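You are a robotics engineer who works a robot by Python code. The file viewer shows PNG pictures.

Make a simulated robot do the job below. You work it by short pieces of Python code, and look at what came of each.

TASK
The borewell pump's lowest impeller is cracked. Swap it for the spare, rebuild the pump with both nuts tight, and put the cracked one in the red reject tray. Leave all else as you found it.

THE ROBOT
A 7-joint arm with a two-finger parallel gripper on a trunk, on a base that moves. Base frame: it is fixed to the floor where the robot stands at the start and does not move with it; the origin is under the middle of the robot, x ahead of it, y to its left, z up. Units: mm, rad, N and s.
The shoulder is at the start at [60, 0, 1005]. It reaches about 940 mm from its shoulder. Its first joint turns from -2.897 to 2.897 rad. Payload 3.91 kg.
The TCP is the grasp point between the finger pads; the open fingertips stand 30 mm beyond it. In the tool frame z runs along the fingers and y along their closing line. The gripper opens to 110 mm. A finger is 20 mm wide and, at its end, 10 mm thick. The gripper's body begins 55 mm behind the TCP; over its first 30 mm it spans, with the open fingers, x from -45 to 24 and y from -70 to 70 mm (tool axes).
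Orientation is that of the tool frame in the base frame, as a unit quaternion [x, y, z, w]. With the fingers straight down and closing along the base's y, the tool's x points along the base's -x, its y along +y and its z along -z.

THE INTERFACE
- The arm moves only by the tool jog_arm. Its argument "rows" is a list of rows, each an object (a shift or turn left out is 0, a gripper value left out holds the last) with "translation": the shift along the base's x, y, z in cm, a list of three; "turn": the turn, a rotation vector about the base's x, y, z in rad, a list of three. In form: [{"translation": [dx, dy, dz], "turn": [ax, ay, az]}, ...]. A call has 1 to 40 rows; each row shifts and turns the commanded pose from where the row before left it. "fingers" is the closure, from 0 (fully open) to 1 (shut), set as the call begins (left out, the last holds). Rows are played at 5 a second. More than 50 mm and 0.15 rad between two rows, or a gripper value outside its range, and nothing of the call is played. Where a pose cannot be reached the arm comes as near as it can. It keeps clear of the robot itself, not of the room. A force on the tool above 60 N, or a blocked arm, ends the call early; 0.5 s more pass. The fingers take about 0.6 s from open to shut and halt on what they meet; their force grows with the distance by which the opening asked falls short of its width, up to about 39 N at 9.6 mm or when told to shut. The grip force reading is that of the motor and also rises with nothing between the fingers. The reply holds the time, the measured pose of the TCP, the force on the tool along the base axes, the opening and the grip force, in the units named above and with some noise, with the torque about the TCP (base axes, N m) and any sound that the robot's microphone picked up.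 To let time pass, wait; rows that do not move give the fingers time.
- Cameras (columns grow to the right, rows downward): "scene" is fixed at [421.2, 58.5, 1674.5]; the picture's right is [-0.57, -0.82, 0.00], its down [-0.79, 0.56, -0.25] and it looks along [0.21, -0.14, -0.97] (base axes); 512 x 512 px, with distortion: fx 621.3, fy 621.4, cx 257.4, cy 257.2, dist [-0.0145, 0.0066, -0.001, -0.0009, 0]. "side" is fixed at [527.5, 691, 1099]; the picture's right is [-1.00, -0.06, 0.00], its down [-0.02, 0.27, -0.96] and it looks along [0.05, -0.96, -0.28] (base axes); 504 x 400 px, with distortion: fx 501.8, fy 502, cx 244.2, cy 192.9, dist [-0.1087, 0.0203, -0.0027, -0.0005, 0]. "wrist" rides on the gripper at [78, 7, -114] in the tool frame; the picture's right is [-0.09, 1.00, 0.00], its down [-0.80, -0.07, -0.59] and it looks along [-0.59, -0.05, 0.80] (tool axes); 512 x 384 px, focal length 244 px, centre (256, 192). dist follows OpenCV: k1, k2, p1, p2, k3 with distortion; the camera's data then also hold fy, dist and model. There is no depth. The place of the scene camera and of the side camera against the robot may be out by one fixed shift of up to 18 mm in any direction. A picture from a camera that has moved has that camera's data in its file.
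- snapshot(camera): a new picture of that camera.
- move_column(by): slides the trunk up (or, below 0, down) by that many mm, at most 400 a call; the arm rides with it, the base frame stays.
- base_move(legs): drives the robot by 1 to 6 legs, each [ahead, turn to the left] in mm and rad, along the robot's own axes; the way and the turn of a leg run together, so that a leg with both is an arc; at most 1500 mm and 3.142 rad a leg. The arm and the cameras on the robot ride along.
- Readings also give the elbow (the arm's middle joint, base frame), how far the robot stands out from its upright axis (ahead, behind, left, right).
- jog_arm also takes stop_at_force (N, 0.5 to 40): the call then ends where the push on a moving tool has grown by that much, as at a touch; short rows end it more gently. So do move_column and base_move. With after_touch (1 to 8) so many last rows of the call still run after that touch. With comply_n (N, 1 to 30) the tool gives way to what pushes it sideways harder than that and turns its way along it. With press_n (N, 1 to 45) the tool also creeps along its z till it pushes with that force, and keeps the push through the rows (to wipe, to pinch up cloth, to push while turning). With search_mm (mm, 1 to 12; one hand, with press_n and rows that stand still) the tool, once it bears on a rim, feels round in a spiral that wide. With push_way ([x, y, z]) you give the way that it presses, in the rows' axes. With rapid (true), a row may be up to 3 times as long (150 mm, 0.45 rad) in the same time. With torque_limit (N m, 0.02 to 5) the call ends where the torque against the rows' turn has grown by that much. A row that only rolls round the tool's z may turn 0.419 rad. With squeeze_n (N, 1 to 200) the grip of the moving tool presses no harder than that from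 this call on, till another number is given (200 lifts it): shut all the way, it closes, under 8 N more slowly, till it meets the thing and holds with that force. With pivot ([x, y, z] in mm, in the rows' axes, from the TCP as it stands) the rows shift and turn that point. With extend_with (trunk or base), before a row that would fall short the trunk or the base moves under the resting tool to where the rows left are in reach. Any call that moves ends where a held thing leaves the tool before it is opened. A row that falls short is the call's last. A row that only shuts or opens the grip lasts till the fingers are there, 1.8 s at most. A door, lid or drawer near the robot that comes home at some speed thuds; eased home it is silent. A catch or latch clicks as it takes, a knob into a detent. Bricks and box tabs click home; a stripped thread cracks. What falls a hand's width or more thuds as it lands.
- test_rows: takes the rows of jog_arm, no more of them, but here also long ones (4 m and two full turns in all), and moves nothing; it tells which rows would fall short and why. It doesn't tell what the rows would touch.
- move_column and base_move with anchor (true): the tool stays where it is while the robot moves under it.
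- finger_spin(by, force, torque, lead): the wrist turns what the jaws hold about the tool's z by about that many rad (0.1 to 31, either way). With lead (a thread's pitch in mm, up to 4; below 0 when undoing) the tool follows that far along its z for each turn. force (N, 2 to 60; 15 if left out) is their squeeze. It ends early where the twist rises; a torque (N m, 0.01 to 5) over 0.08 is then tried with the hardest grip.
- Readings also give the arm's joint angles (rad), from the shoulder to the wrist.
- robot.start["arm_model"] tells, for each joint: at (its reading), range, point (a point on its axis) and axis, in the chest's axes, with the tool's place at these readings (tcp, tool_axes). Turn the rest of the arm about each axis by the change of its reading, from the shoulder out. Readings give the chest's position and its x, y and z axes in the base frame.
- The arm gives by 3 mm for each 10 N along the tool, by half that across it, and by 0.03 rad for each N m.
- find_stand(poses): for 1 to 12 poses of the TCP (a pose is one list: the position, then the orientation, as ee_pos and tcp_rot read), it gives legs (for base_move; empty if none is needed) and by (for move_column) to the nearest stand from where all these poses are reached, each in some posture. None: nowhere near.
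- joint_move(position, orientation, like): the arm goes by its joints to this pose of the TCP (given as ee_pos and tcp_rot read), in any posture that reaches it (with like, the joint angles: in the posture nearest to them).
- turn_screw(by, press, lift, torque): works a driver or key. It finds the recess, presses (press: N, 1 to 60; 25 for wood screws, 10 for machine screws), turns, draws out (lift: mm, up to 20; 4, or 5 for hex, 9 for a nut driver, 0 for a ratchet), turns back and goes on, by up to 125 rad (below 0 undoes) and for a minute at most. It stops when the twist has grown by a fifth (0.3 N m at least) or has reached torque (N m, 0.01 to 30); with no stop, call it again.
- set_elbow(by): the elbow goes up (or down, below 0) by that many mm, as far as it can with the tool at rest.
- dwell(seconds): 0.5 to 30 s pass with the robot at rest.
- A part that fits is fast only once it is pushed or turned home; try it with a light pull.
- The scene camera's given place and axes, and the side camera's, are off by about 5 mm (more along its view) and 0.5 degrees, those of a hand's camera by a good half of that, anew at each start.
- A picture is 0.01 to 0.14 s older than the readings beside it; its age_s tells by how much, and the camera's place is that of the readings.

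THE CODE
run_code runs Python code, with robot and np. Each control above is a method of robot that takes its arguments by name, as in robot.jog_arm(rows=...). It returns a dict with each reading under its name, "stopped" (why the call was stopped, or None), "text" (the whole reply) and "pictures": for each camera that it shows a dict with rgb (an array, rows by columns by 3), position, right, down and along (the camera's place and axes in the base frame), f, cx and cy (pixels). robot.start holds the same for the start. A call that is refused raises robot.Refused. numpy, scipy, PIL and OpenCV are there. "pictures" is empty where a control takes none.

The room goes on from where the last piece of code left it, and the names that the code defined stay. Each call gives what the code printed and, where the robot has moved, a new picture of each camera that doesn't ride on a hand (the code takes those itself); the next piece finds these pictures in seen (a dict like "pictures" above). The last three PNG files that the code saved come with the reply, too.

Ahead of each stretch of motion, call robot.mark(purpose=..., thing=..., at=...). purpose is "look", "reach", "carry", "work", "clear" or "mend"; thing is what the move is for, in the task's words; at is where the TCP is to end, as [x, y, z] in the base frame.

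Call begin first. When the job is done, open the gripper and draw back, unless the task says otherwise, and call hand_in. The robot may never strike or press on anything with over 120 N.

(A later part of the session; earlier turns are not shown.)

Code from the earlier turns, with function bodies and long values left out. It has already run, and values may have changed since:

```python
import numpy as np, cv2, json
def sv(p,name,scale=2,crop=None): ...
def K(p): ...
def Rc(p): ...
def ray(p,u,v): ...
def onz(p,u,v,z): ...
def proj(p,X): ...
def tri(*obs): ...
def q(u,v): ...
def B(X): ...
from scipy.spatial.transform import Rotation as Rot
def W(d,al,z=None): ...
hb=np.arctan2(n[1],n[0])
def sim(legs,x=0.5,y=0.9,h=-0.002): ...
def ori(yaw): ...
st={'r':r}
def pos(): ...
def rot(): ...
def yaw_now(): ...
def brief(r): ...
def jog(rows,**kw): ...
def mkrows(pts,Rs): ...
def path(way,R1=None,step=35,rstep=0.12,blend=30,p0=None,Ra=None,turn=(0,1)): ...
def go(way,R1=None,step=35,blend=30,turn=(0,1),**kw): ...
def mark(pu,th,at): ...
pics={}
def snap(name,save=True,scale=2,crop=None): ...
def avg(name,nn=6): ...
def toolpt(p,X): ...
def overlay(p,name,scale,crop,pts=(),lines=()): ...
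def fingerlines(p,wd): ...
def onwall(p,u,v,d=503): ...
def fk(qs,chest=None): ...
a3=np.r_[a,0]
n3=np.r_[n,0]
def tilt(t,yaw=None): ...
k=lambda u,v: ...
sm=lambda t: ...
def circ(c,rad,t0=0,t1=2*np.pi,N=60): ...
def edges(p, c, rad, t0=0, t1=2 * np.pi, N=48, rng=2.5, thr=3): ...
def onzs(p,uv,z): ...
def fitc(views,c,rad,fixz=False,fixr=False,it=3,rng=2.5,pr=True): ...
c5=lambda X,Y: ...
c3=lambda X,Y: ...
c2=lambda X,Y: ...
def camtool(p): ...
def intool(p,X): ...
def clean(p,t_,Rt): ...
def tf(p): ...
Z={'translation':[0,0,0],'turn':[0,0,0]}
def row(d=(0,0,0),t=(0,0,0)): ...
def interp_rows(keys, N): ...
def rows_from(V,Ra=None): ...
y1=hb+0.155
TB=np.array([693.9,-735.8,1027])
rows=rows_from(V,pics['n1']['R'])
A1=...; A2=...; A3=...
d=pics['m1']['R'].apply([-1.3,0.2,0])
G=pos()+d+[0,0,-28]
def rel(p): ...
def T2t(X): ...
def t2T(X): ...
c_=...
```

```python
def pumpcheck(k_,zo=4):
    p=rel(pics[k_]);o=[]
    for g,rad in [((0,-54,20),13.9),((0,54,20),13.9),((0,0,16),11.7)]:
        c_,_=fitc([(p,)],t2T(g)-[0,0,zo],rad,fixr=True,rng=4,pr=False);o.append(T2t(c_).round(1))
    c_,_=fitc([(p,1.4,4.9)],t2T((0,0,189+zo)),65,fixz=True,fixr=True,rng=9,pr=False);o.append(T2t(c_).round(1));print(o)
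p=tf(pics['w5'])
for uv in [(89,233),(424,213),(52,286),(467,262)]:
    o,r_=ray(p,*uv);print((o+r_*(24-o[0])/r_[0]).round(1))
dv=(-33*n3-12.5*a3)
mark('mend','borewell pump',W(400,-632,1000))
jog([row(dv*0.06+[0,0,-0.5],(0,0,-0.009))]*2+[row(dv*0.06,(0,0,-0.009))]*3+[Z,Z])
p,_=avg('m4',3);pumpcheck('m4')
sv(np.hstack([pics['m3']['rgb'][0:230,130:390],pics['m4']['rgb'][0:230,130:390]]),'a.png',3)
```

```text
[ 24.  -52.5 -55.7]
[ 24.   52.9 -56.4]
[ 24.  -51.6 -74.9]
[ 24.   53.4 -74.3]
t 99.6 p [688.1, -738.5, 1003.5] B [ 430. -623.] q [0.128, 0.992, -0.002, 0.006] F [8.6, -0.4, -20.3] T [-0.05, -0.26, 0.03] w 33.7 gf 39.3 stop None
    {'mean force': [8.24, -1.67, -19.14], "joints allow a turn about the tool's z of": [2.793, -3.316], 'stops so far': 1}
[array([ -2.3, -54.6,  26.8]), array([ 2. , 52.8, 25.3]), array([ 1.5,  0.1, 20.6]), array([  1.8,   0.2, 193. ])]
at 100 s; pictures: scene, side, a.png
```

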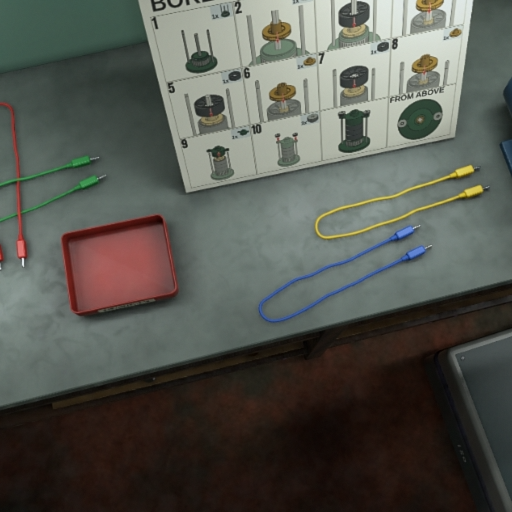

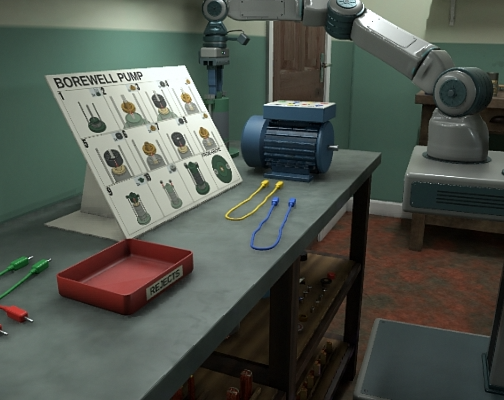

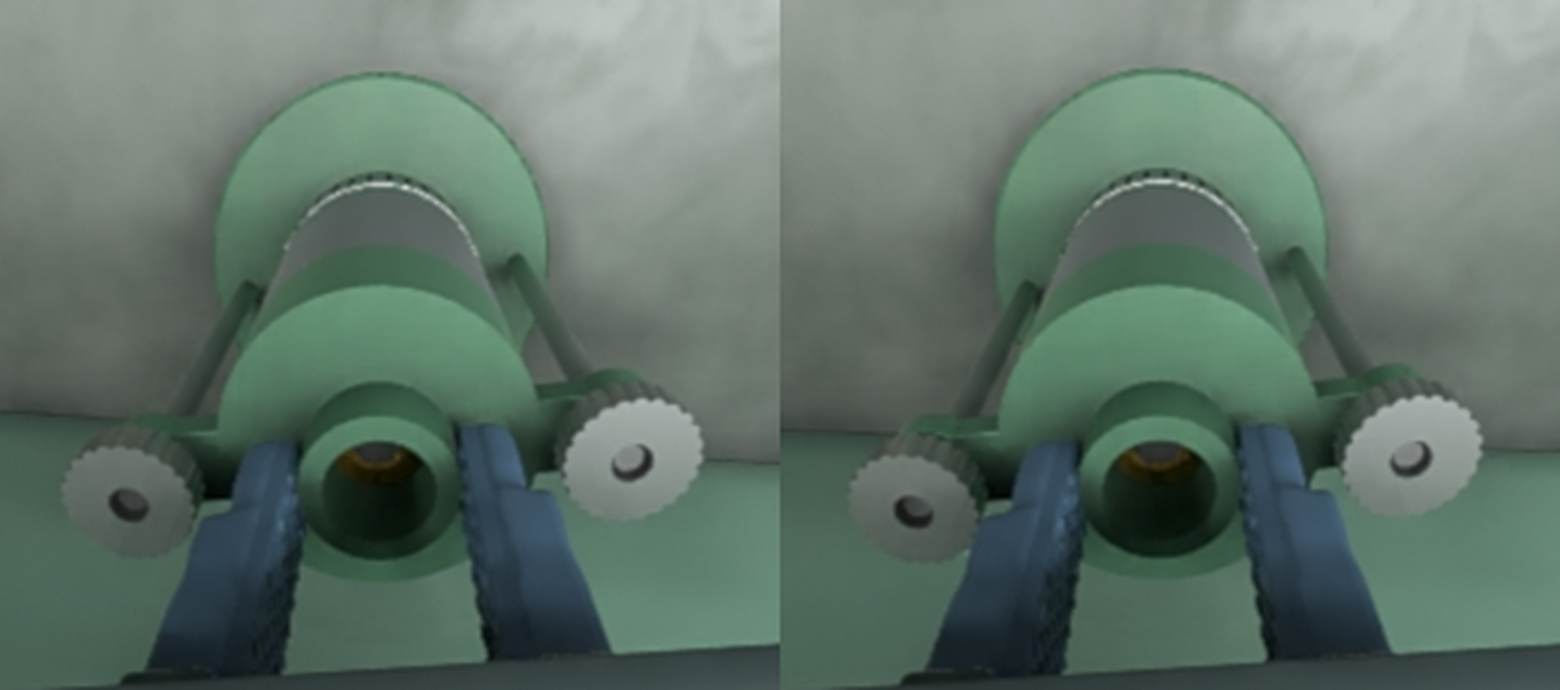

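```python
jog([row(dv*0.06+[0,0,-0.7],(0,0,-0.009))]*3+[row(dv*0.06,(0,0,-0.009))]*3+[Z,Z])
p,_=avg('m5',3);pumpcheck('m5',5)
def worldpump(k_,g,yw):
    p=clean(pics[k_],(pos()+camtool(pics[k_])[0])/2,camtool(pics[k_])[1]);print('tool rot',(p['R']*ori(yaw_now()).inv()).as_rotvec().round(3))
    A3,_=fitc([(p,)],[*p['tcp'][:2],982],11.7,fixz=True,rng=4)
    b_,_=fitc([(p,1.4,4.9)],[*p['tcp'][:2],809],65,fixz=True,fixr=True,rng=9)
    return p
p=worldpump('m5',0,0)
sv(np.hstack([pics['m4']['rgb'][0:230,130:390],pics['m5']['rgb'][0:230,130:390]]),'a.png',3)
```

```text
t 101.2 p [674.4, -737.5, 1004.8] B [ 416. -627.] q [0.157, 0.988, -0.002, 0.005] F [7.6, -1.6, -13.0] T [-0.13, -0.19, 0.07] w 33.7 gf 39.1 stop None
    {'mean force': [6.85, -2.09, -13.7], "joints allow a turn about the tool's z of": [2.793, -3.491], 'stops so far': 1}
[array([ -3.1, -54.6,  27.4]), array([ 2.3, 52.8, 26.1]), array([ 1.1,  0.2, 21.3]), array([1.40e+00, 1.00e-01, 1.94e+02])]
tool rot [-0.003 -0.007 -0.001]
c [ 673.49 -736.37  982.  ] B [ 415.1 -626.4] r 11.83 n [44] med 0.1
c [ 673.85 -736.62  809.  ] B [ 415.6 -626.5] r 65 n [45] med 0.09
at 101 s; pictures: scene, side, a.png
```

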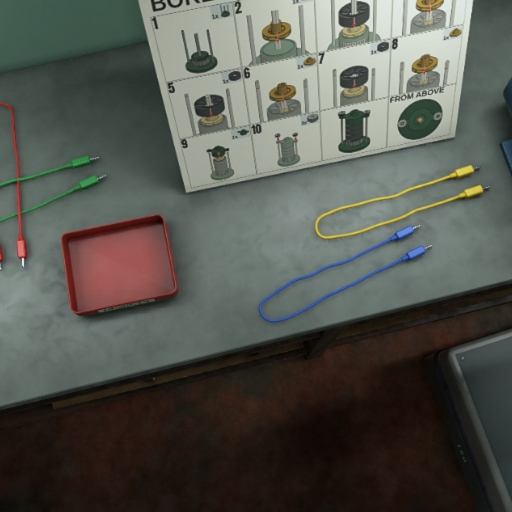

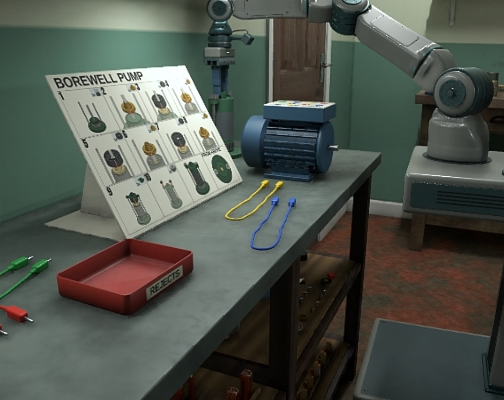

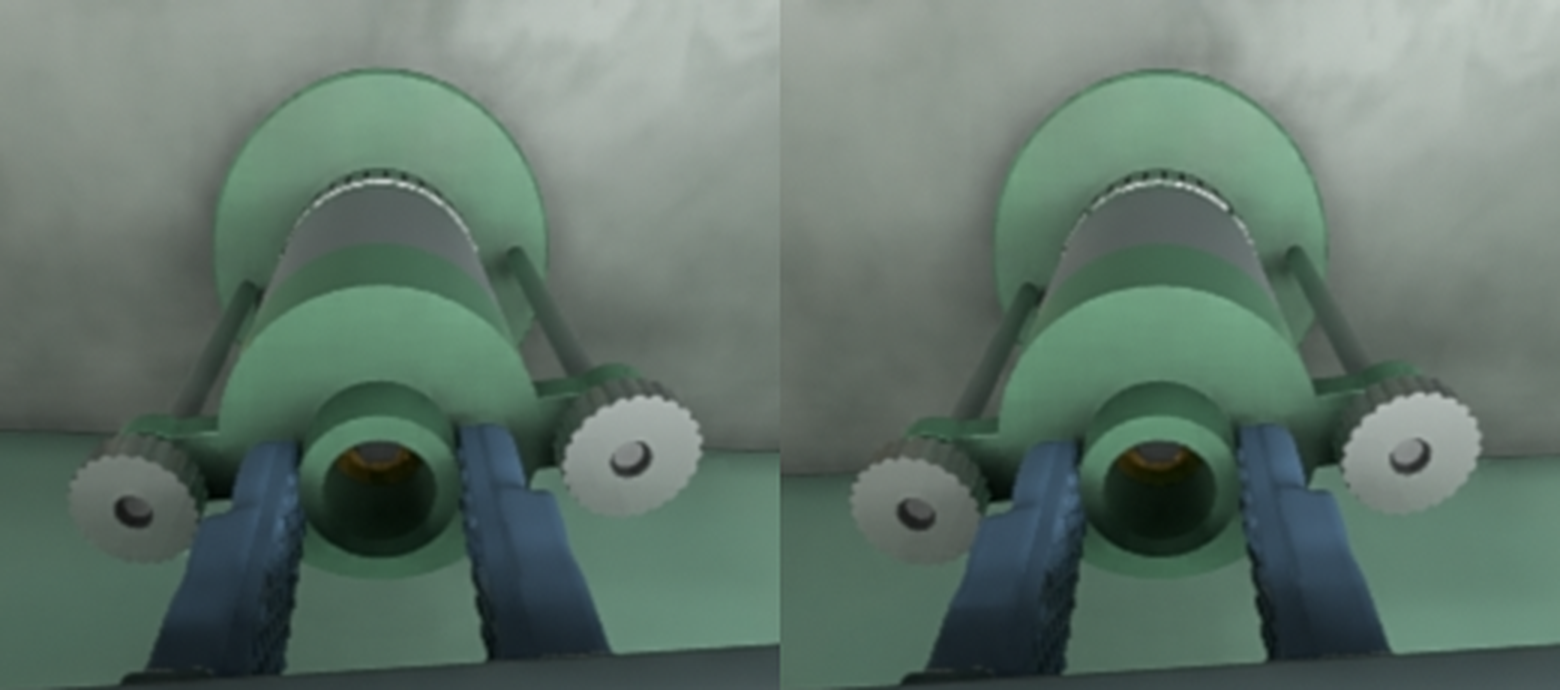

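```python
jog([row(dv*0.07,(0,0,-0.012))]*5+[row(-dv*0.015+[0,0,-1.4])]*3+[Z,Z])
print(st['r']['joint angles'])
p,_=avg('m6',3);pumpcheck('m6',5);p=worldpump('m6',0,0)
A1,_=fitc([(p,)],toolpt(p,(-3,-54,26)),13.9,fixr=True,rng=3);A2,_=fitc([(p,)],toolpt(p,(2,53,26)),13.9,fixr=True,rng=3)
```

```text
t 103.3 p [660.7, -737.3, 1004.6] B [ 404. -632.] q [0.188, 0.982, 0.0, 0.007] F [5.4, -1.8, -5.1] T [-0.11, -0.07, 0.02] w 33.6 gf 39.1 stop None
    {'mean force': [5.47, -2.03, -4.23], "joints allow a turn about the tool's z of": [2.618, -3.491], 'stops so far': 1}
[-2.623, -0.969, -2.035, 1.096, -0.836, 1.489, 0.463]
[array([ -4.4, -54.6,  27.6]), array([ 2.7, 52.8, 26.8]), array([ 0.5,  0.2, 22.3]), array([  1.8,  -0.3, 194. ])]
tool rot [-0.002 -0.016  0.001]
c [ 661.93 -736.73  982.  ] B [ 404.5 -630.9] r 11.85 n [48] med 0.11
c [ 662.68 -736.84  809.  ] B [ 405.2 -630.8] r 65 n [42] med 0.09
c [ 645.61 -788.65  978.29] B [ 407.9 -685.2] r 13.9 n [46] med 0.17
c [ 678.31 -686.76  979.44] B [ 401.8 -578.4] r 13.9 n [48] med 0.21
at 103 s; pictures: scene, side
```

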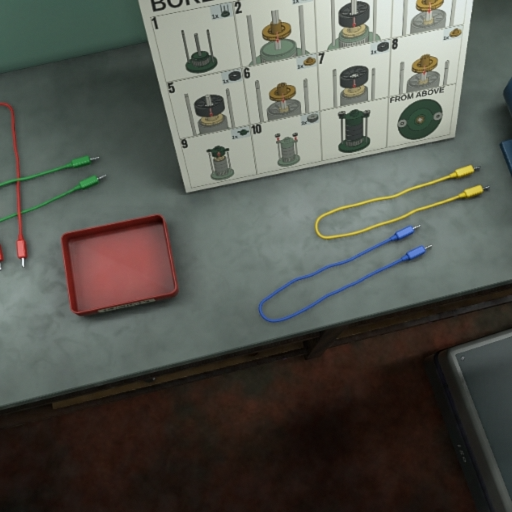

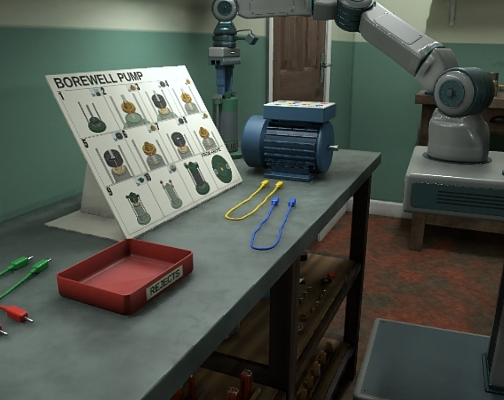

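```python
NR=np.array([645.9,-788.5,979.0]);NL=np.array([678.6,-686.7,979.0]);PC=np.array([662.3,-736.9])
def fw(w_): return float(np.clip(1-w_/110,0,1))
def est(k_,N=4):
    p,_=avg(k_,N);t_,Rt=camtool(p)
    Rm=Rot.concatenate([Rt,rot()]).mean()
    p=clean(p,(pos()+t_)/2,Rm);pics[k_]=p;return p
mark('clear','borewell pump',pos()+[0,0,20])
jog([Z],fingers=fw(42))
p=est('m7',2);print(p['tcp'],(p['R']*ori(yaw_now()).inv()).as_rotvec())
y0=yaw_now();YS=hb-2.0
TN=np.array([NR[0],NR[1],1022])
mark('reach','first nut',TN)
V=interp_rows([(0,p['tcp'],y0),(0.2,p['tcp']+[0,0,22],y0-0.1),(0.75,TN+[0,0,4],YS+0.45),(1,TN,YS)],19)
rows=rows_from(V,p['R']);print(max(np.linalg.norm(r_['turn']) for r_ in rows))
jog(rows);print(st['r']['joint angles'])
p=est('k1');print(p['tcp'],(p['R']*ori(YS).inv()).as_rotvec())
c_,_=fitc([(p,)],NR,13.9,fixr=True,rng=4);print(intool(p,c_))
c2_,r_=fitc([(p,)],NR,13.9,fixz=True,rng=4);print(intool(p,c2_))
overlay(p,'a.png',4,(110,30,410,230),lines=[circ(c_,13.9)])
```

```text
t 104.4 p [661.4, -736.6, 1005.6] B [ 404. -631.] q [0.187, 0.982, -0.001, 0.007] F [0.0, -0.4, 0.4] T [-0.01, -0.03, 0.01] w 41.5 gf 0.1 stop None
    {'mean force': [0.41, -0.59, -2.08], "joints allow a turn about the tool's z of": [2.618, -3.491], 'stops so far': 1}
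[ 661.0590098  -735.97896916 1006.31957642] [-4.75067599e-03 -1.36148520e-02  3.57371134e-05]
0.181133282842517
Traceback (most recent call last):
  File "code29", line 16, in <module>
    jog(rows);print(st['r']['joint angles'])
    ~~~^^^^^^
  File "code7", line 15, in jog
    r=robot.jog_arm(rows=rows,**kw); st['r']=r; brief(r); return r
Refused: row 8 steps farther than a row can; nothing moved
at 104 s; pictures: scene, side
```

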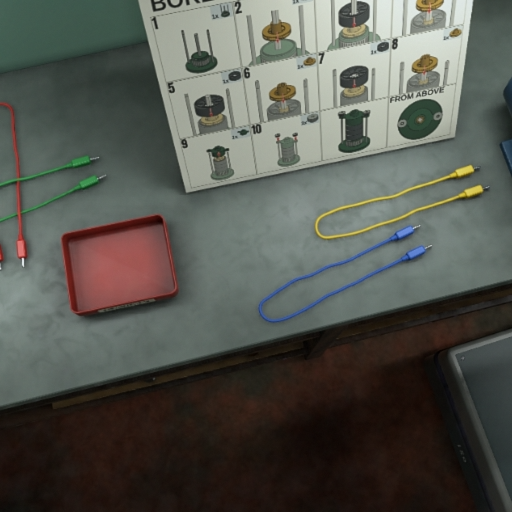

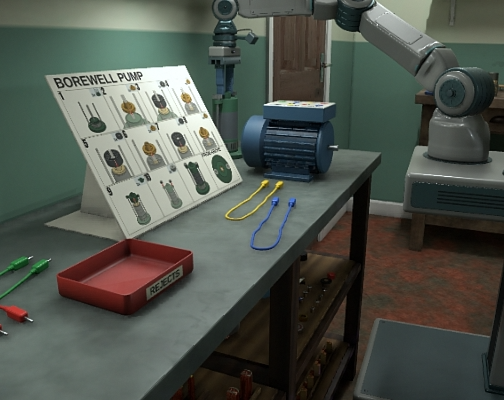

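```python
def halfR(Rm,f=0.5):
    y_=Rm.apply([0,1,0]);yw=np.arctan2(-y_[0],y_[1]);return Rot.from_rotvec((Rm*ori(yw).inv()).as_rotvec()*f)*ori(yw)
def plan(keys,Ra=None,step=38,rstep=0.14,Nmin=3):
    for N in range(Nmin,80):
        V=interp_rows(keys,N);rows=rows_from(V,Ra)
        if max(np.linalg.norm(r_['turn']) for r_ in rows)<=rstep and max(np.linalg.norm(r_['translation']) for r_ in rows)*10<=step: return rows
p=pics['m7'];s0=p['tcp']-[0,0,1.5]
rows=plan([(0,s0,y0),(0.17,s0+[0,0,22],y0-0.2),(0.75,TN+[0,0,4],YS+0.5),(1,TN,YS)],halfR(p['R']),rstep=0.148);print(len(rows))
jog(rows);print(st['r']['joint angles'])
p=est('k1');print(p['tcp'],(p['R']*ori(YS).inv()).as_rotvec())
c_,_=fitc([(p,)],NR,13.9,fixr=True,rng=4);print(intool(p,c_))
c2_,r_=fitc([(p,)],NR,13.9,fixz=True,rng=4);print(intool(p,c2_))
overlay(p,'a.png',4,(110,30,410,230),lines=[circ(c_,13.9)])
```

```text
18
t 108.4 p [643.5, -788.5, 1019.6] B [ 406. -686.] q [0.925, 0.38, 0.003, -0.002] F [0.4, -0.1, -0.5] T [-0.01, -0.01, -0.03] w 41.5 gf 0.0 stop None
    {"joints allow a turn about the tool's z of": [0.873, -5.411], 'stops so far': 1}
[-2.578, -0.956, -2.079, 1.021, -0.789, 1.529, 2.321]
[ 644.62434215 -788.03399701 1020.94439369] [ 0.00658919 -0.00337148  0.00585932]
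c [ 645.62 -787.55  982.4 ] B [ 407.5 -684.2] r 13.9 n [48] med 0.2
[ 0.77383868  0.44738996 38.55202487]
c [ 644.3  -788.63  979.  ] B [ 406.7 -685.7] r 14.21 n [48] med 0.2
[-0.94230789  0.29859245 41.93822692]
at 108 s; pictures: scene, side, a.png
```

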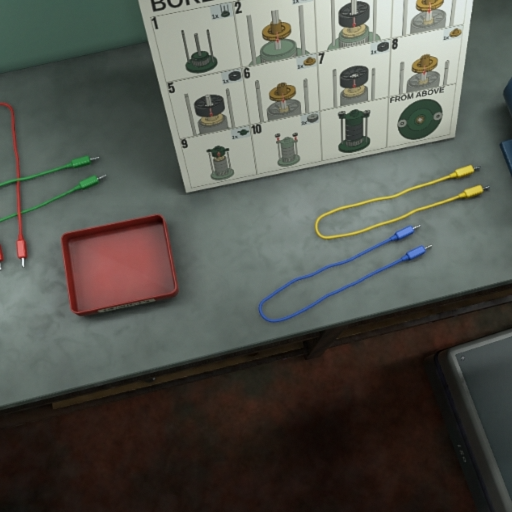

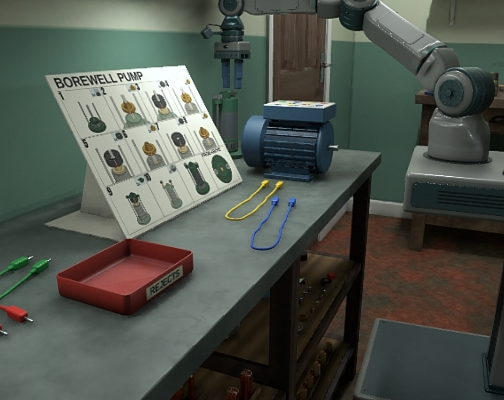

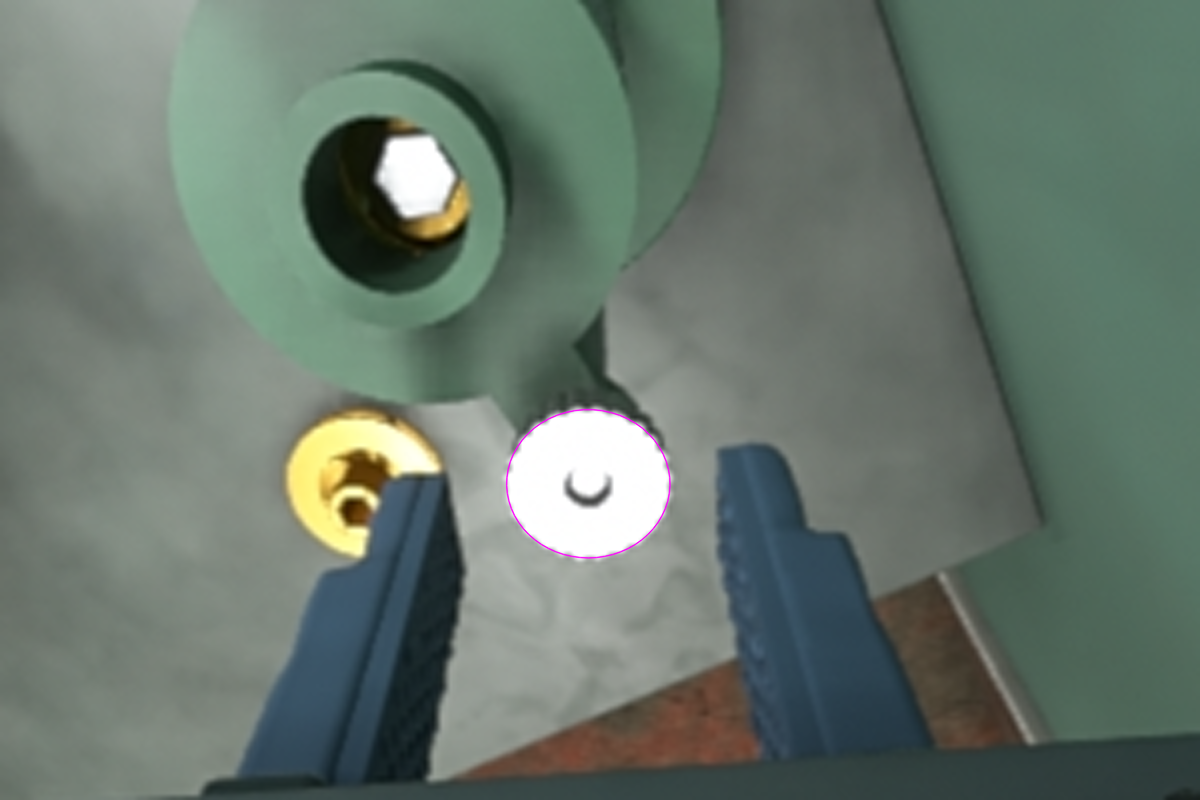

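```python
d=p['R'].apply([-0.5,0.3,0]);d[2]=0
mark('reach','first nut',pos()+d+[0,0,-21])
jog([row(d+[0,0,-5],(-0.004,0.002,0)),row((0,0,-8)),row((0,0,-5.5)),row((0,0,-2.5))],fingers=fw(37),stop_at_force=8)
p=est('k2');c_,_=fitc([(p,)],NR,13.9,fixr=True,rng=4);print(intool(p,c_))
c2_,r_=fitc([(p,)],NR,13.9,fixz=True,rng=4);print(intool(p,c2_))
def rollrows(ang,mx=0.41):
    N=int(np.ceil(abs(ang)/mx));w_=np.r_[0.5,np.ones(N-1),0.5] if N>1 else np.ones(1)
    zt=-rot().apply([0,0,1])
    return [row(t=zt*ang*x/w_.sum()) for x in w_]
mark('work','first nut',pos())
jog([Z,Z],fingers=fw(23))
jog(rollrows(2.0)+[Z,Z]);print(st['r']['joint angles'])
p=est('k3');c_,_=fitc([(p,)],NR,13.9,fixr=True,rng=4);print(intool(p,c_))
sv(np.hstack([pics['k2']['rgb'][60:230,170:350],pics['k3']['rgb'][60:230,170:350]]),'a.png',4)
```

```text
t 109.7 p [643.5, -788.9, 999.0] B [ 406. -686.] q [0.925, 0.38, 0.003, -0.003] F [0.5, 0.7, 0.6] T [-0.01, -0.01, 0.0] w 36.6 gf 0.0 stop None
    {"joints allow a turn about the tool's z of": [0.698, -5.411], 'stops so far': 1}
c [ 645.34 -787.51  981.5 ] B [ 407.3 -684.3] r 13.9 n [48] med 0.18
[ 1.3783464   0.07622084 17.74750731]
c [ 644.22 -788.42  979.  ] B [ 406.6 -685.5] r 14.17 n [48] med 0.18
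[-0.07464592 -0.0549004  20.23666016]
t 110.2 p [643.3, -789.0, 999.3] B [ 406. -686.] q [0.925, 0.38, 0.002, -0.003] F [1.0, 0.1, 0.4] T [0.0, 0.06, -0.02] w 26.9 gf 15.9 stop None
    {'mean force': [0.01, -0.23, -0.18], "joints allow a turn about the tool's z of": [0.698, -5.411], 'stops so far': 1}
t 112.0 p [646.6, -788.0, 998.7] B [ 409. -684.] q [0.18, 0.984, 0.005, 0.001] F [4.5, 0.3, 0.3] T [0.0, -0.02, -0.05] w 26.9 gf 16.6 stop None
    {'mean force': [3.64, 0.36, 0.23], "joints allow a turn about the tool's z of": [2.793, -3.491], 'stops so far': 1}
[-2.51, -1.105, -1.803, 1.056, -1.047, 1.609, 0.422]
c [ 646.82 -787.62  979.08] B [ 408.7 -683.8] r 13.9 n [45] med 0.22
[ 0.43947025  0.09393331 20.44202424]
at 112 s; pictures: scene, side, a.png
```

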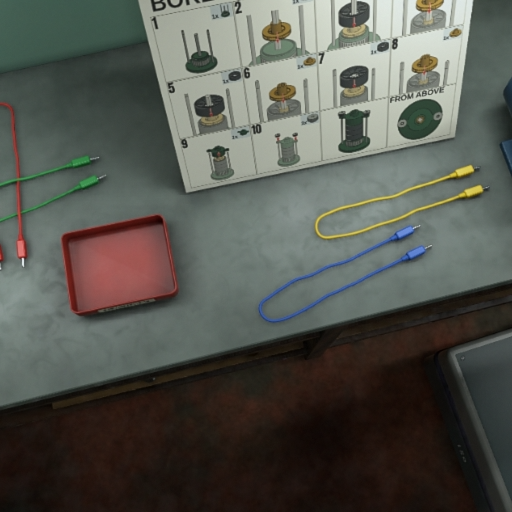

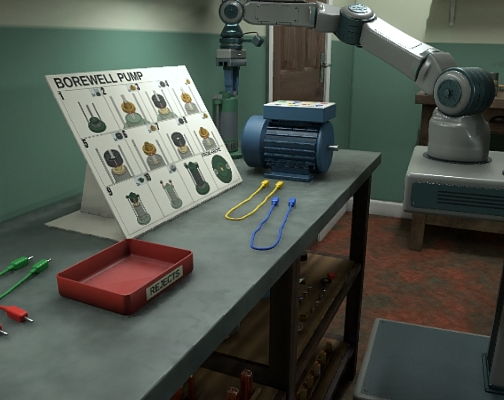

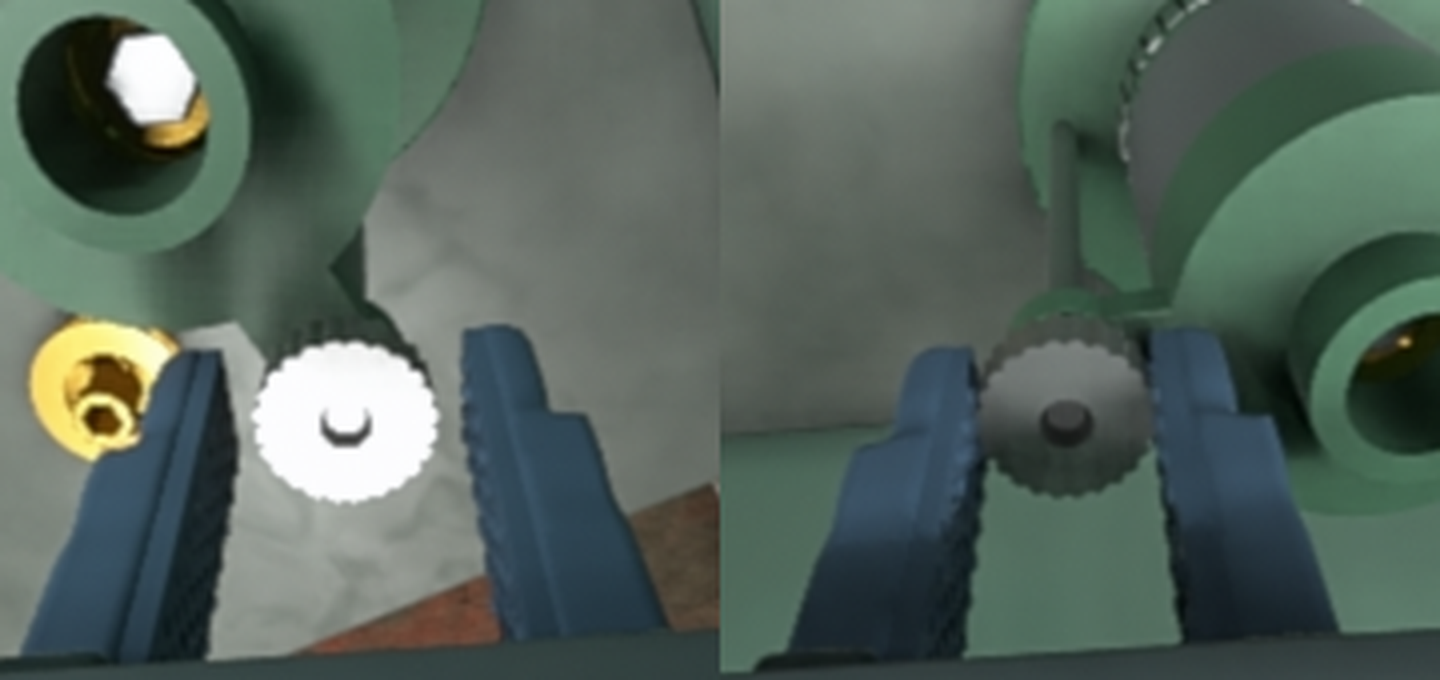

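```python
jog([row((0.5,0,0.6))]+rollrows(2.0)+[Z,Z]);print(st['r']['joint angles'])
p=est('k4');c_,_=fitc([(p,)],NR,13.9,fixr=True,rng=4);print(intool(p,c_))
sv(np.hstack([pics['k3']['rgb'][60:230,170:350],pics['k4']['rgb'][60:230,170:350]]),'a.png',4)
```

```text
t 113.9 p [644.8, -788.4, 999.5] B [ 407. -685.] q [0.731, -0.682, -0.006, -0.003] F [-2.5, 5.9, 0.4] T [0.08, 0.2, -0.04] w 26.9 gf 16.2 stop None
    {'mean force': [-2.38, 4.54, -0.05], "joints allow a turn about the tool's z of": [4.712, -1.396], 'stops so far': 1}
[-2.503, -1.178, -1.667, 1.047, -1.168, 1.688, -1.546]
c [ 645.31 -790.29  983.39] B [ 408.2 -686.9] r 13.9 n [48] med 0.19
[ 2.11816013  0.28160671 16.73232722]
at 114 s; pictures: scene, side, a.png
```

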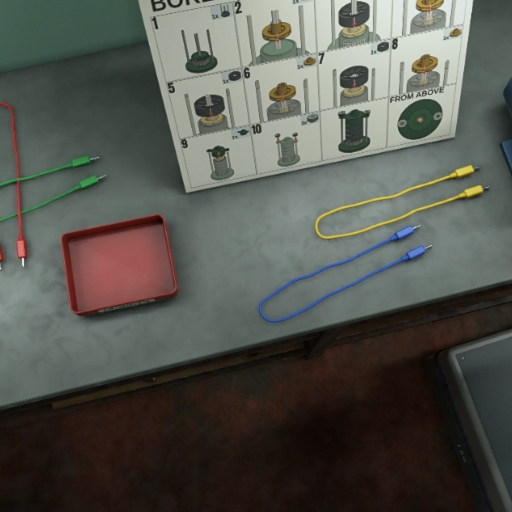

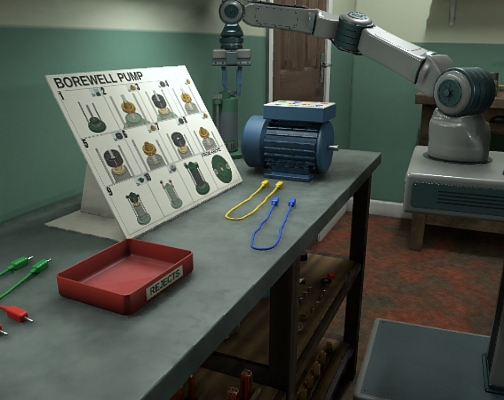

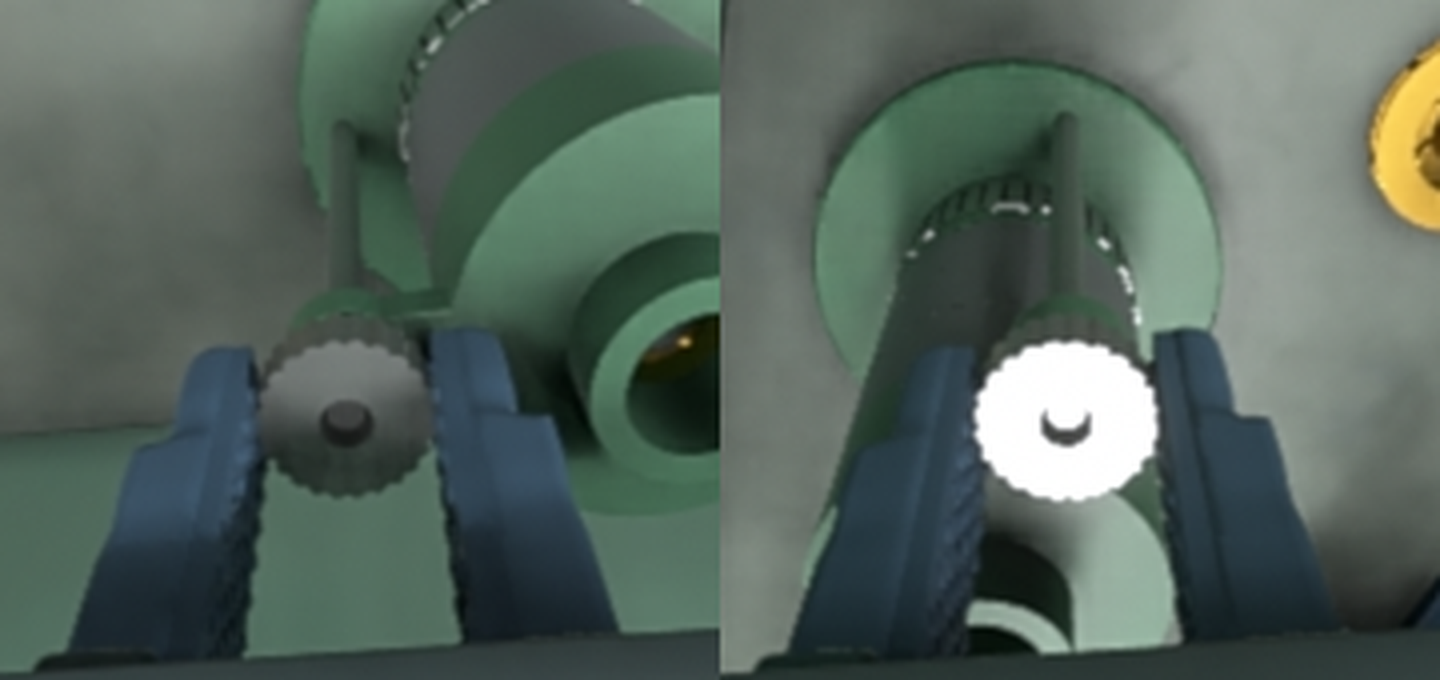

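```python
def jq(rows,**kw):
    r=robot.jog_arm(rows=rows,**kw); st['r']=r
    if r['stopped'] or any(('lean' in k_ or 'touch' in k_ or 'sound' in k_ or 'heard' in k_) for k_ in r): brief(r)
    return r
def mf(): return np.array(st['r'].get('mean force',st['r']['ft_force']))
log=[]
def undo_stroke(lead=0.8,pull=1.5,back=0.0,ang=4.0,dxy=(0,0)):
    r=jq([row((dxy[0],dxy[1],-back))]+rollrows(-ang),fingers=fw(37))
    if r['stopped']: return None
    pa=pos()
    jq([Z],fingers=fw(23))
    r=jq([row((0,0,lead))]+rollrows(ang)+[row((0,0,pull)),Z,Z,Z])
    print('start',pa,'end',pos(),'F',mf(),'T',r['ft_torque'],'w',r['gripper_width'],'yaw',round(yaw_now(),3),'t',r['t'])
    return mf()
F=undo_stroke(back=0)
p=est('k5',2);
if F is not None and F[2]<-1.5:
    F=undo_stroke(back=1.5);p=est('k6',2)
print(st['r']['joint angles'])
sv(np.hstack([pics[k_]['rgb'][60:230,190:330] for k_ in ['k4','k5','k6'] if k_ in pics]),'a.png',4)
```

```text
start [ 645.5 -788.9 1000. ] end [ 644.3 -788.6 1001.2] F [-0.37  1.94 -2.49] T [0.05, -0.08, 0.02] w 26.8 yaw 1.633 t 121.3
start [ 645.  -788.7 1000.1] end [ 644.  -788.9 1002.7] F [-1.21  1.17 -4.88] T [0.05, 0.04, 0.06] w 26.6 yaw 1.63 t 128.0
[-2.499, -1.187, -1.649, 1.04, -1.173, 1.698, -1.539]
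at 128 s; pictures: scene, side, a.png
```

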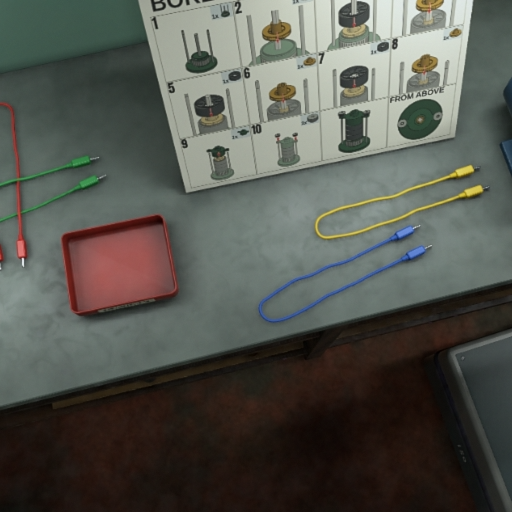

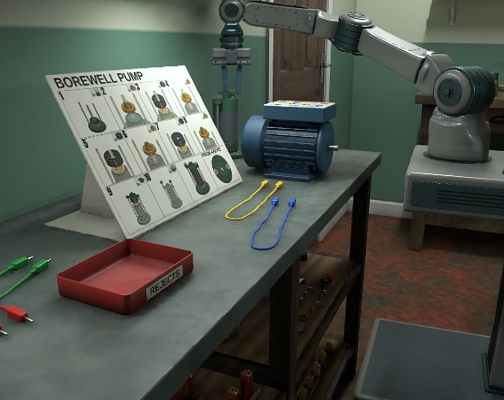

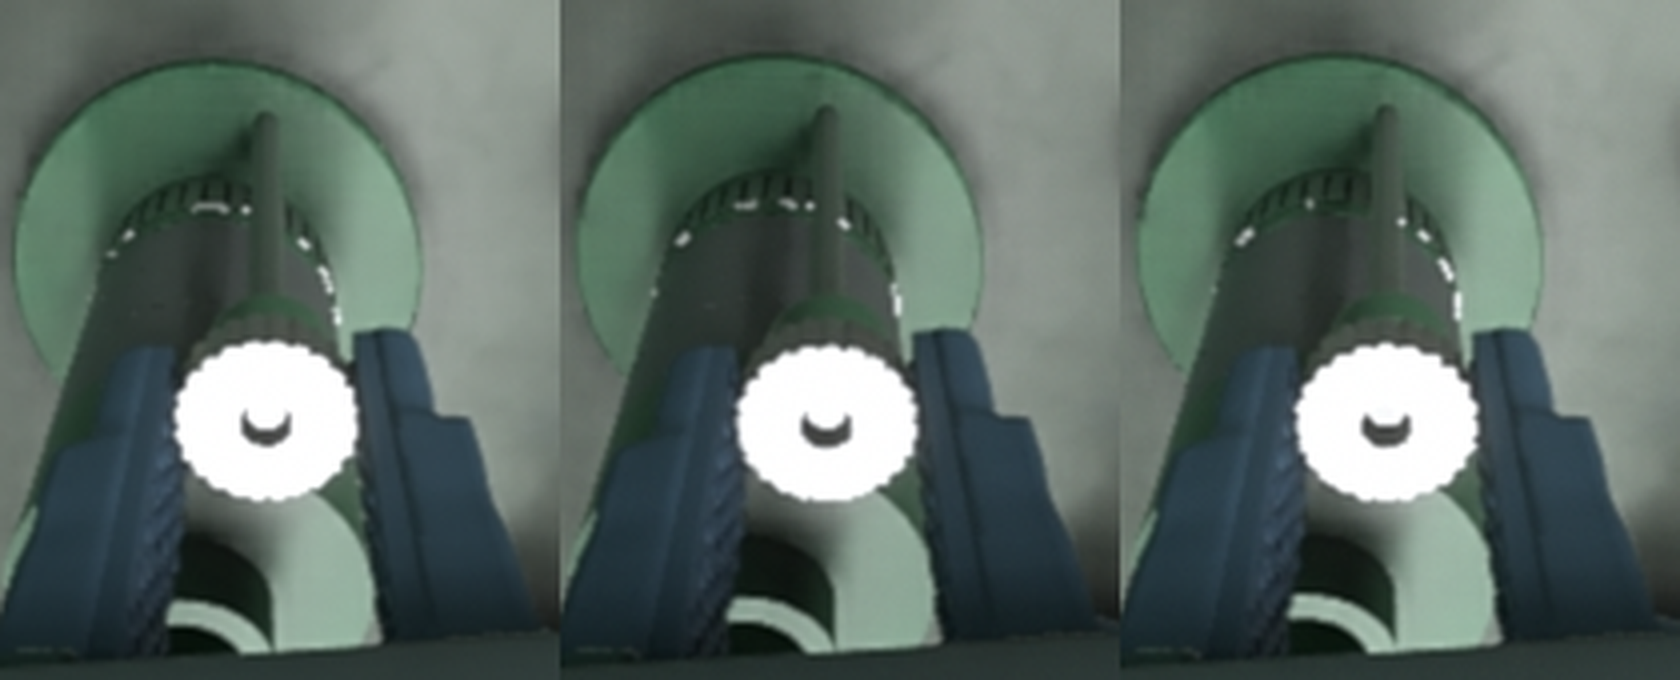

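```python
names=['k6'];nst=3
for i in range(6):
    F=undo_stroke(back=1.5);nst+=1
    k_='k7_%d'%i;est(k_,1);names.append(k_)
    if F is None or F[2]>-1.3 or np.hypot(*F[:2])>7: break
print(nst)
sv(np.hstack([pics[k_]['rgb'][60:230,215:300] for k_ in names]),'a.png',3)
```

```text
start [ 644.3 -789.3 1002.5] end [ 644.9 -789.7 1004.1] F [-1.24  0.63 -2.1 ] T [-0.01, -0.02, 0.04] w 26.6 yaw 1.632 t 134.8
start [ 644.7 -789.5 1003.7] end [ 645.4 -789.7 1003.6] F [-0.08  0.88 -0.8 ] T [0.01, 0.09, 0.02] w 26.9 yaw 1.635 t 142.0
5
at 142 s; pictures: scene, side, a.png
```

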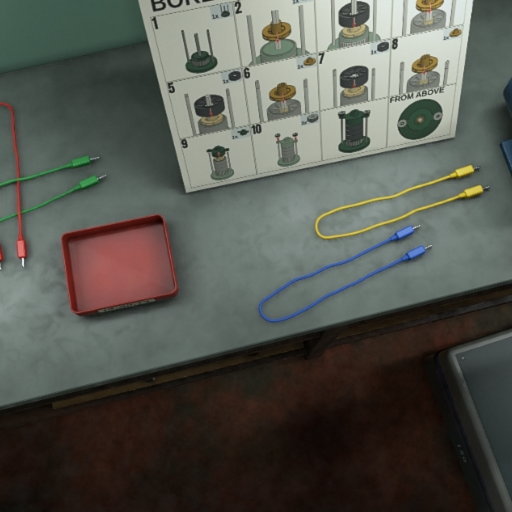

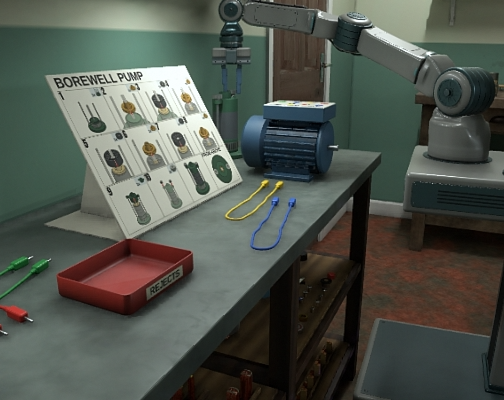

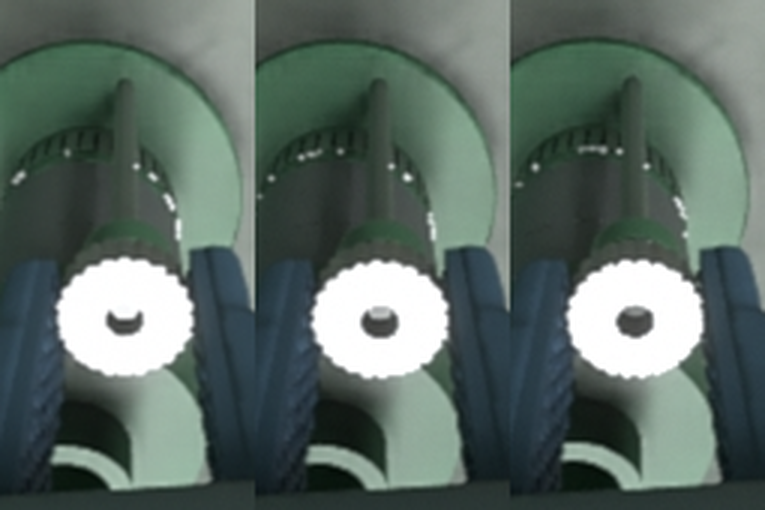

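```python
jog([row((0,0,1.5))]*2+[Z]*3)
est('k8',2);sv(np.hstack([pics[k_]['rgb'][60:230,215:300] for k_ in ['k7_1','k8']]),'a.png',5)
```

```text
t 143.1 p [645.9, -790.2, 1003.1] B [ 409. -687.] q [0.729, -0.685, -0.014, -0.009] F [-1.7, 2.3, -10.0] T [0.04, 0.02, -0.02] w 26.9 gf 15.7 stop None
    {'mean force': [-1.72, 1.78, -9.98], "joints allow a turn about the tool's z of": [4.712, -1.396], 'stops so far': 1}
at 143 s; pictures: scene, side, a.png
```

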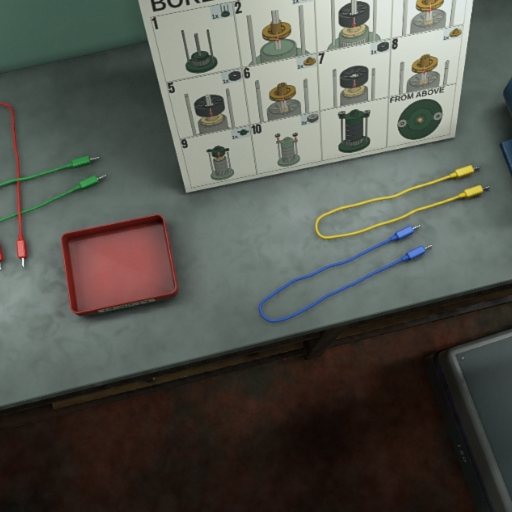

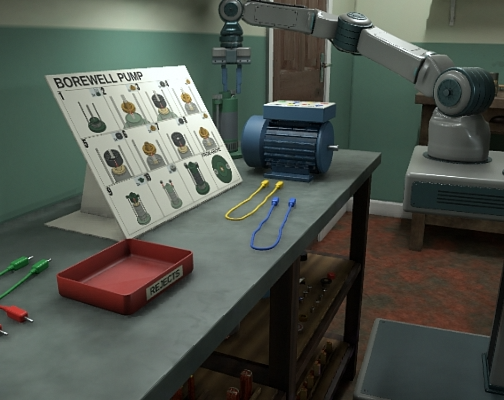

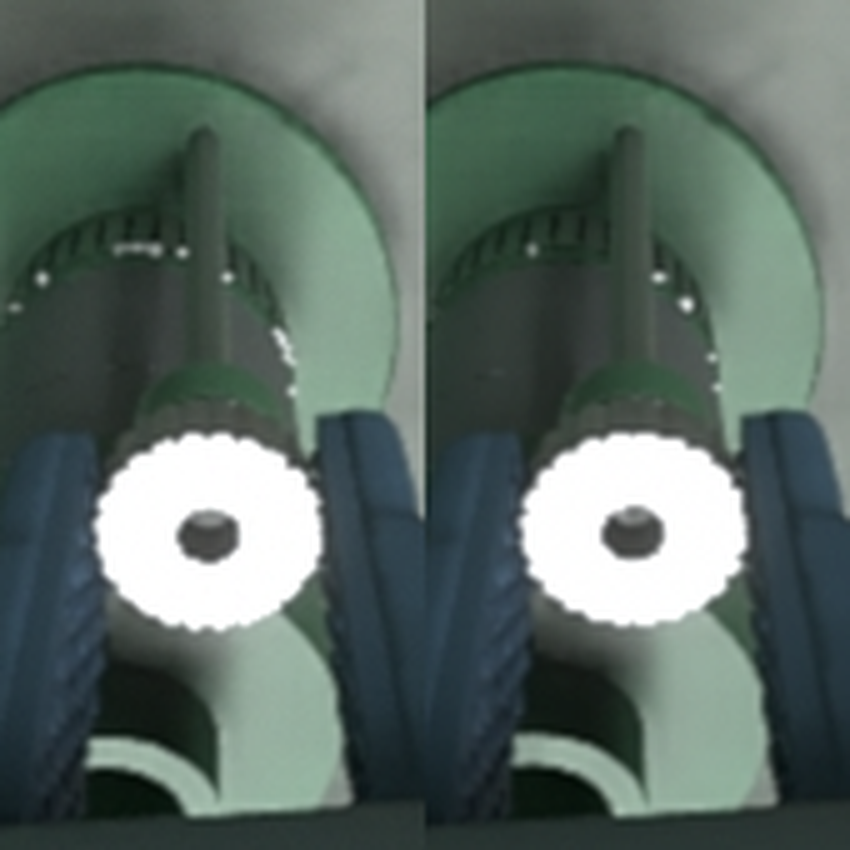

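```python
def tiltvec(Rm=None):
    Rm=Rm or rot();zt=-Rm.apply([0,0,1]);return np.cross([0,0,1],zt)
def rollrows(ang,mx=0.41):
    N=int(np.ceil(abs(ang)/mx));w_=np.r_[0.5,np.ones(N-1),0.5] if N>1 else np.ones(1)
    return [row(t=(0,0,ang*x/w_.sum())) for x in w_]
def undo_stroke(lead=1.1,pull=2.0,back=2.0,ang=4.0,dxy=(0,0),fix=0.0,pr=True):
    r=jq([row((dxy[0],dxy[1],-back),-fix*tiltvec())]+rollrows(-ang),fingers=fw(37))
    if r['stopped']: return None
    pa=pos();ta=tiltvec()
    jq([Z],fingers=fw(23))
    r=jq([row((0,0,lead))]+rollrows(ang)+[row((0,0,pull)),Z,Z,Z])
    print('start',pa,ta.round(3),'end',pos(),tiltvec().round(3),'F',mf(),'T',r['ft_torque'],'w',r['gripper_width'],'yaw',round(yaw_now(),3),'t',r['t'])
    return mf()
print(tiltvec())
F=undo_stroke(back=2.5,fix=0.85,dxy=(-0.3,0.3));nst+=1;est('k9',2)
sv(np.hstack([pics[k_]['rgb'][60:230,215:300] for k_ in ['k8','k9']]),'a.png',5)
```

```text
[ 0.03227157  0.00807439 -0.        ]
start [ 645.2 -789.1 1005.4] [ 0.001  0.003 -0.   ] end [ 644.7 -788.6 1007.6] [ 0.007 -0.001  0.   ] F [ 1.1   2.71 -0.52] T [0.1, -0.05, 0.01] w 26.8 yaw 1.637 t 150.2
at 150 s; pictures: scene, side, a.png
```

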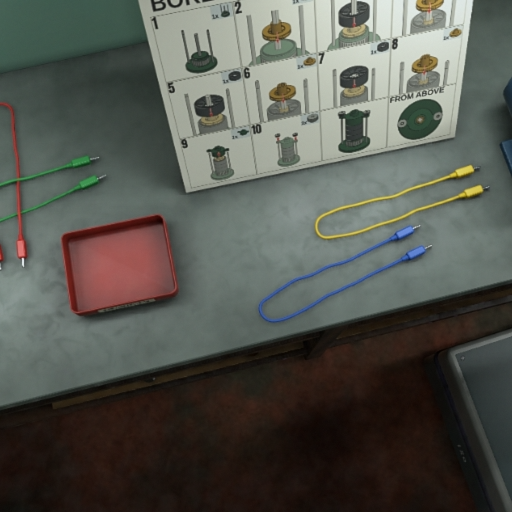

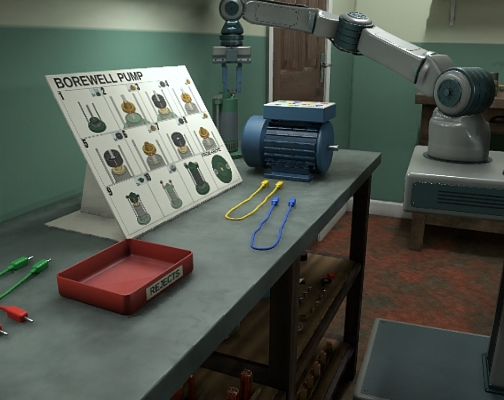

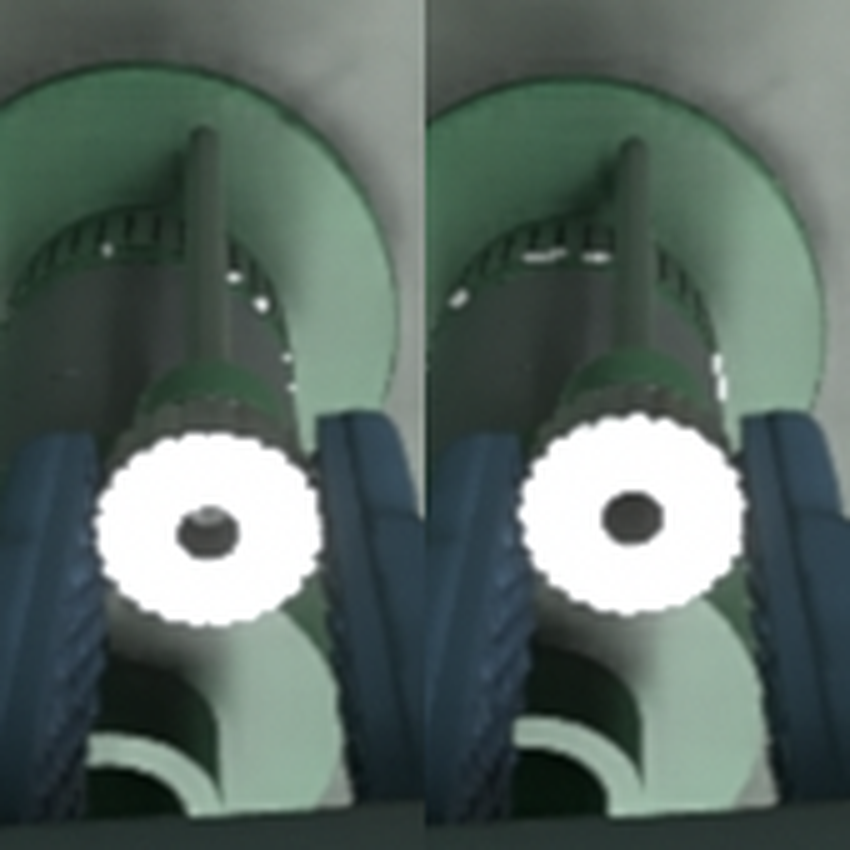

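```python
print('strokes',nst)
NRfree=pos().copy()
mark('carry','first nut',W(250,-655,833))
jog([row((0,0,2))]*2+[row((0,0,4))]*3+[Z,Z],stop_at_force=4)
p=est('k10',3);sv(p,'a.png',5,(170,50,350,230))
c_,r_=fitc([(p,)],toolpt(p,(0,0,22)),14.15,fixr=True,rng=4);print(intool(p,c_))
```

```text
strokes 6
t 151.8 p [644.2, -790.7, 1024.5] B [ 407. -688.] q [0.728, -0.685, -0.002, -0.001] F [-0.8, -0.7, -0.7] T [0.01, 0.0, 0.0] w 26.8 gf 15.3 stop None
    {'mean force': [-0.63, 0.27, -0.59], "joints allow a turn about the tool's z of": [4.712, -1.396], 'stops so far': 1}
c [ 644.09 -792.14 1003.29] B [ 407.8 -689. ] r 14.15 n [48] med 0.21
[ 0.87557895  0.08688352 21.91158127]
at 152 s; pictures: scene, side, a.png
```

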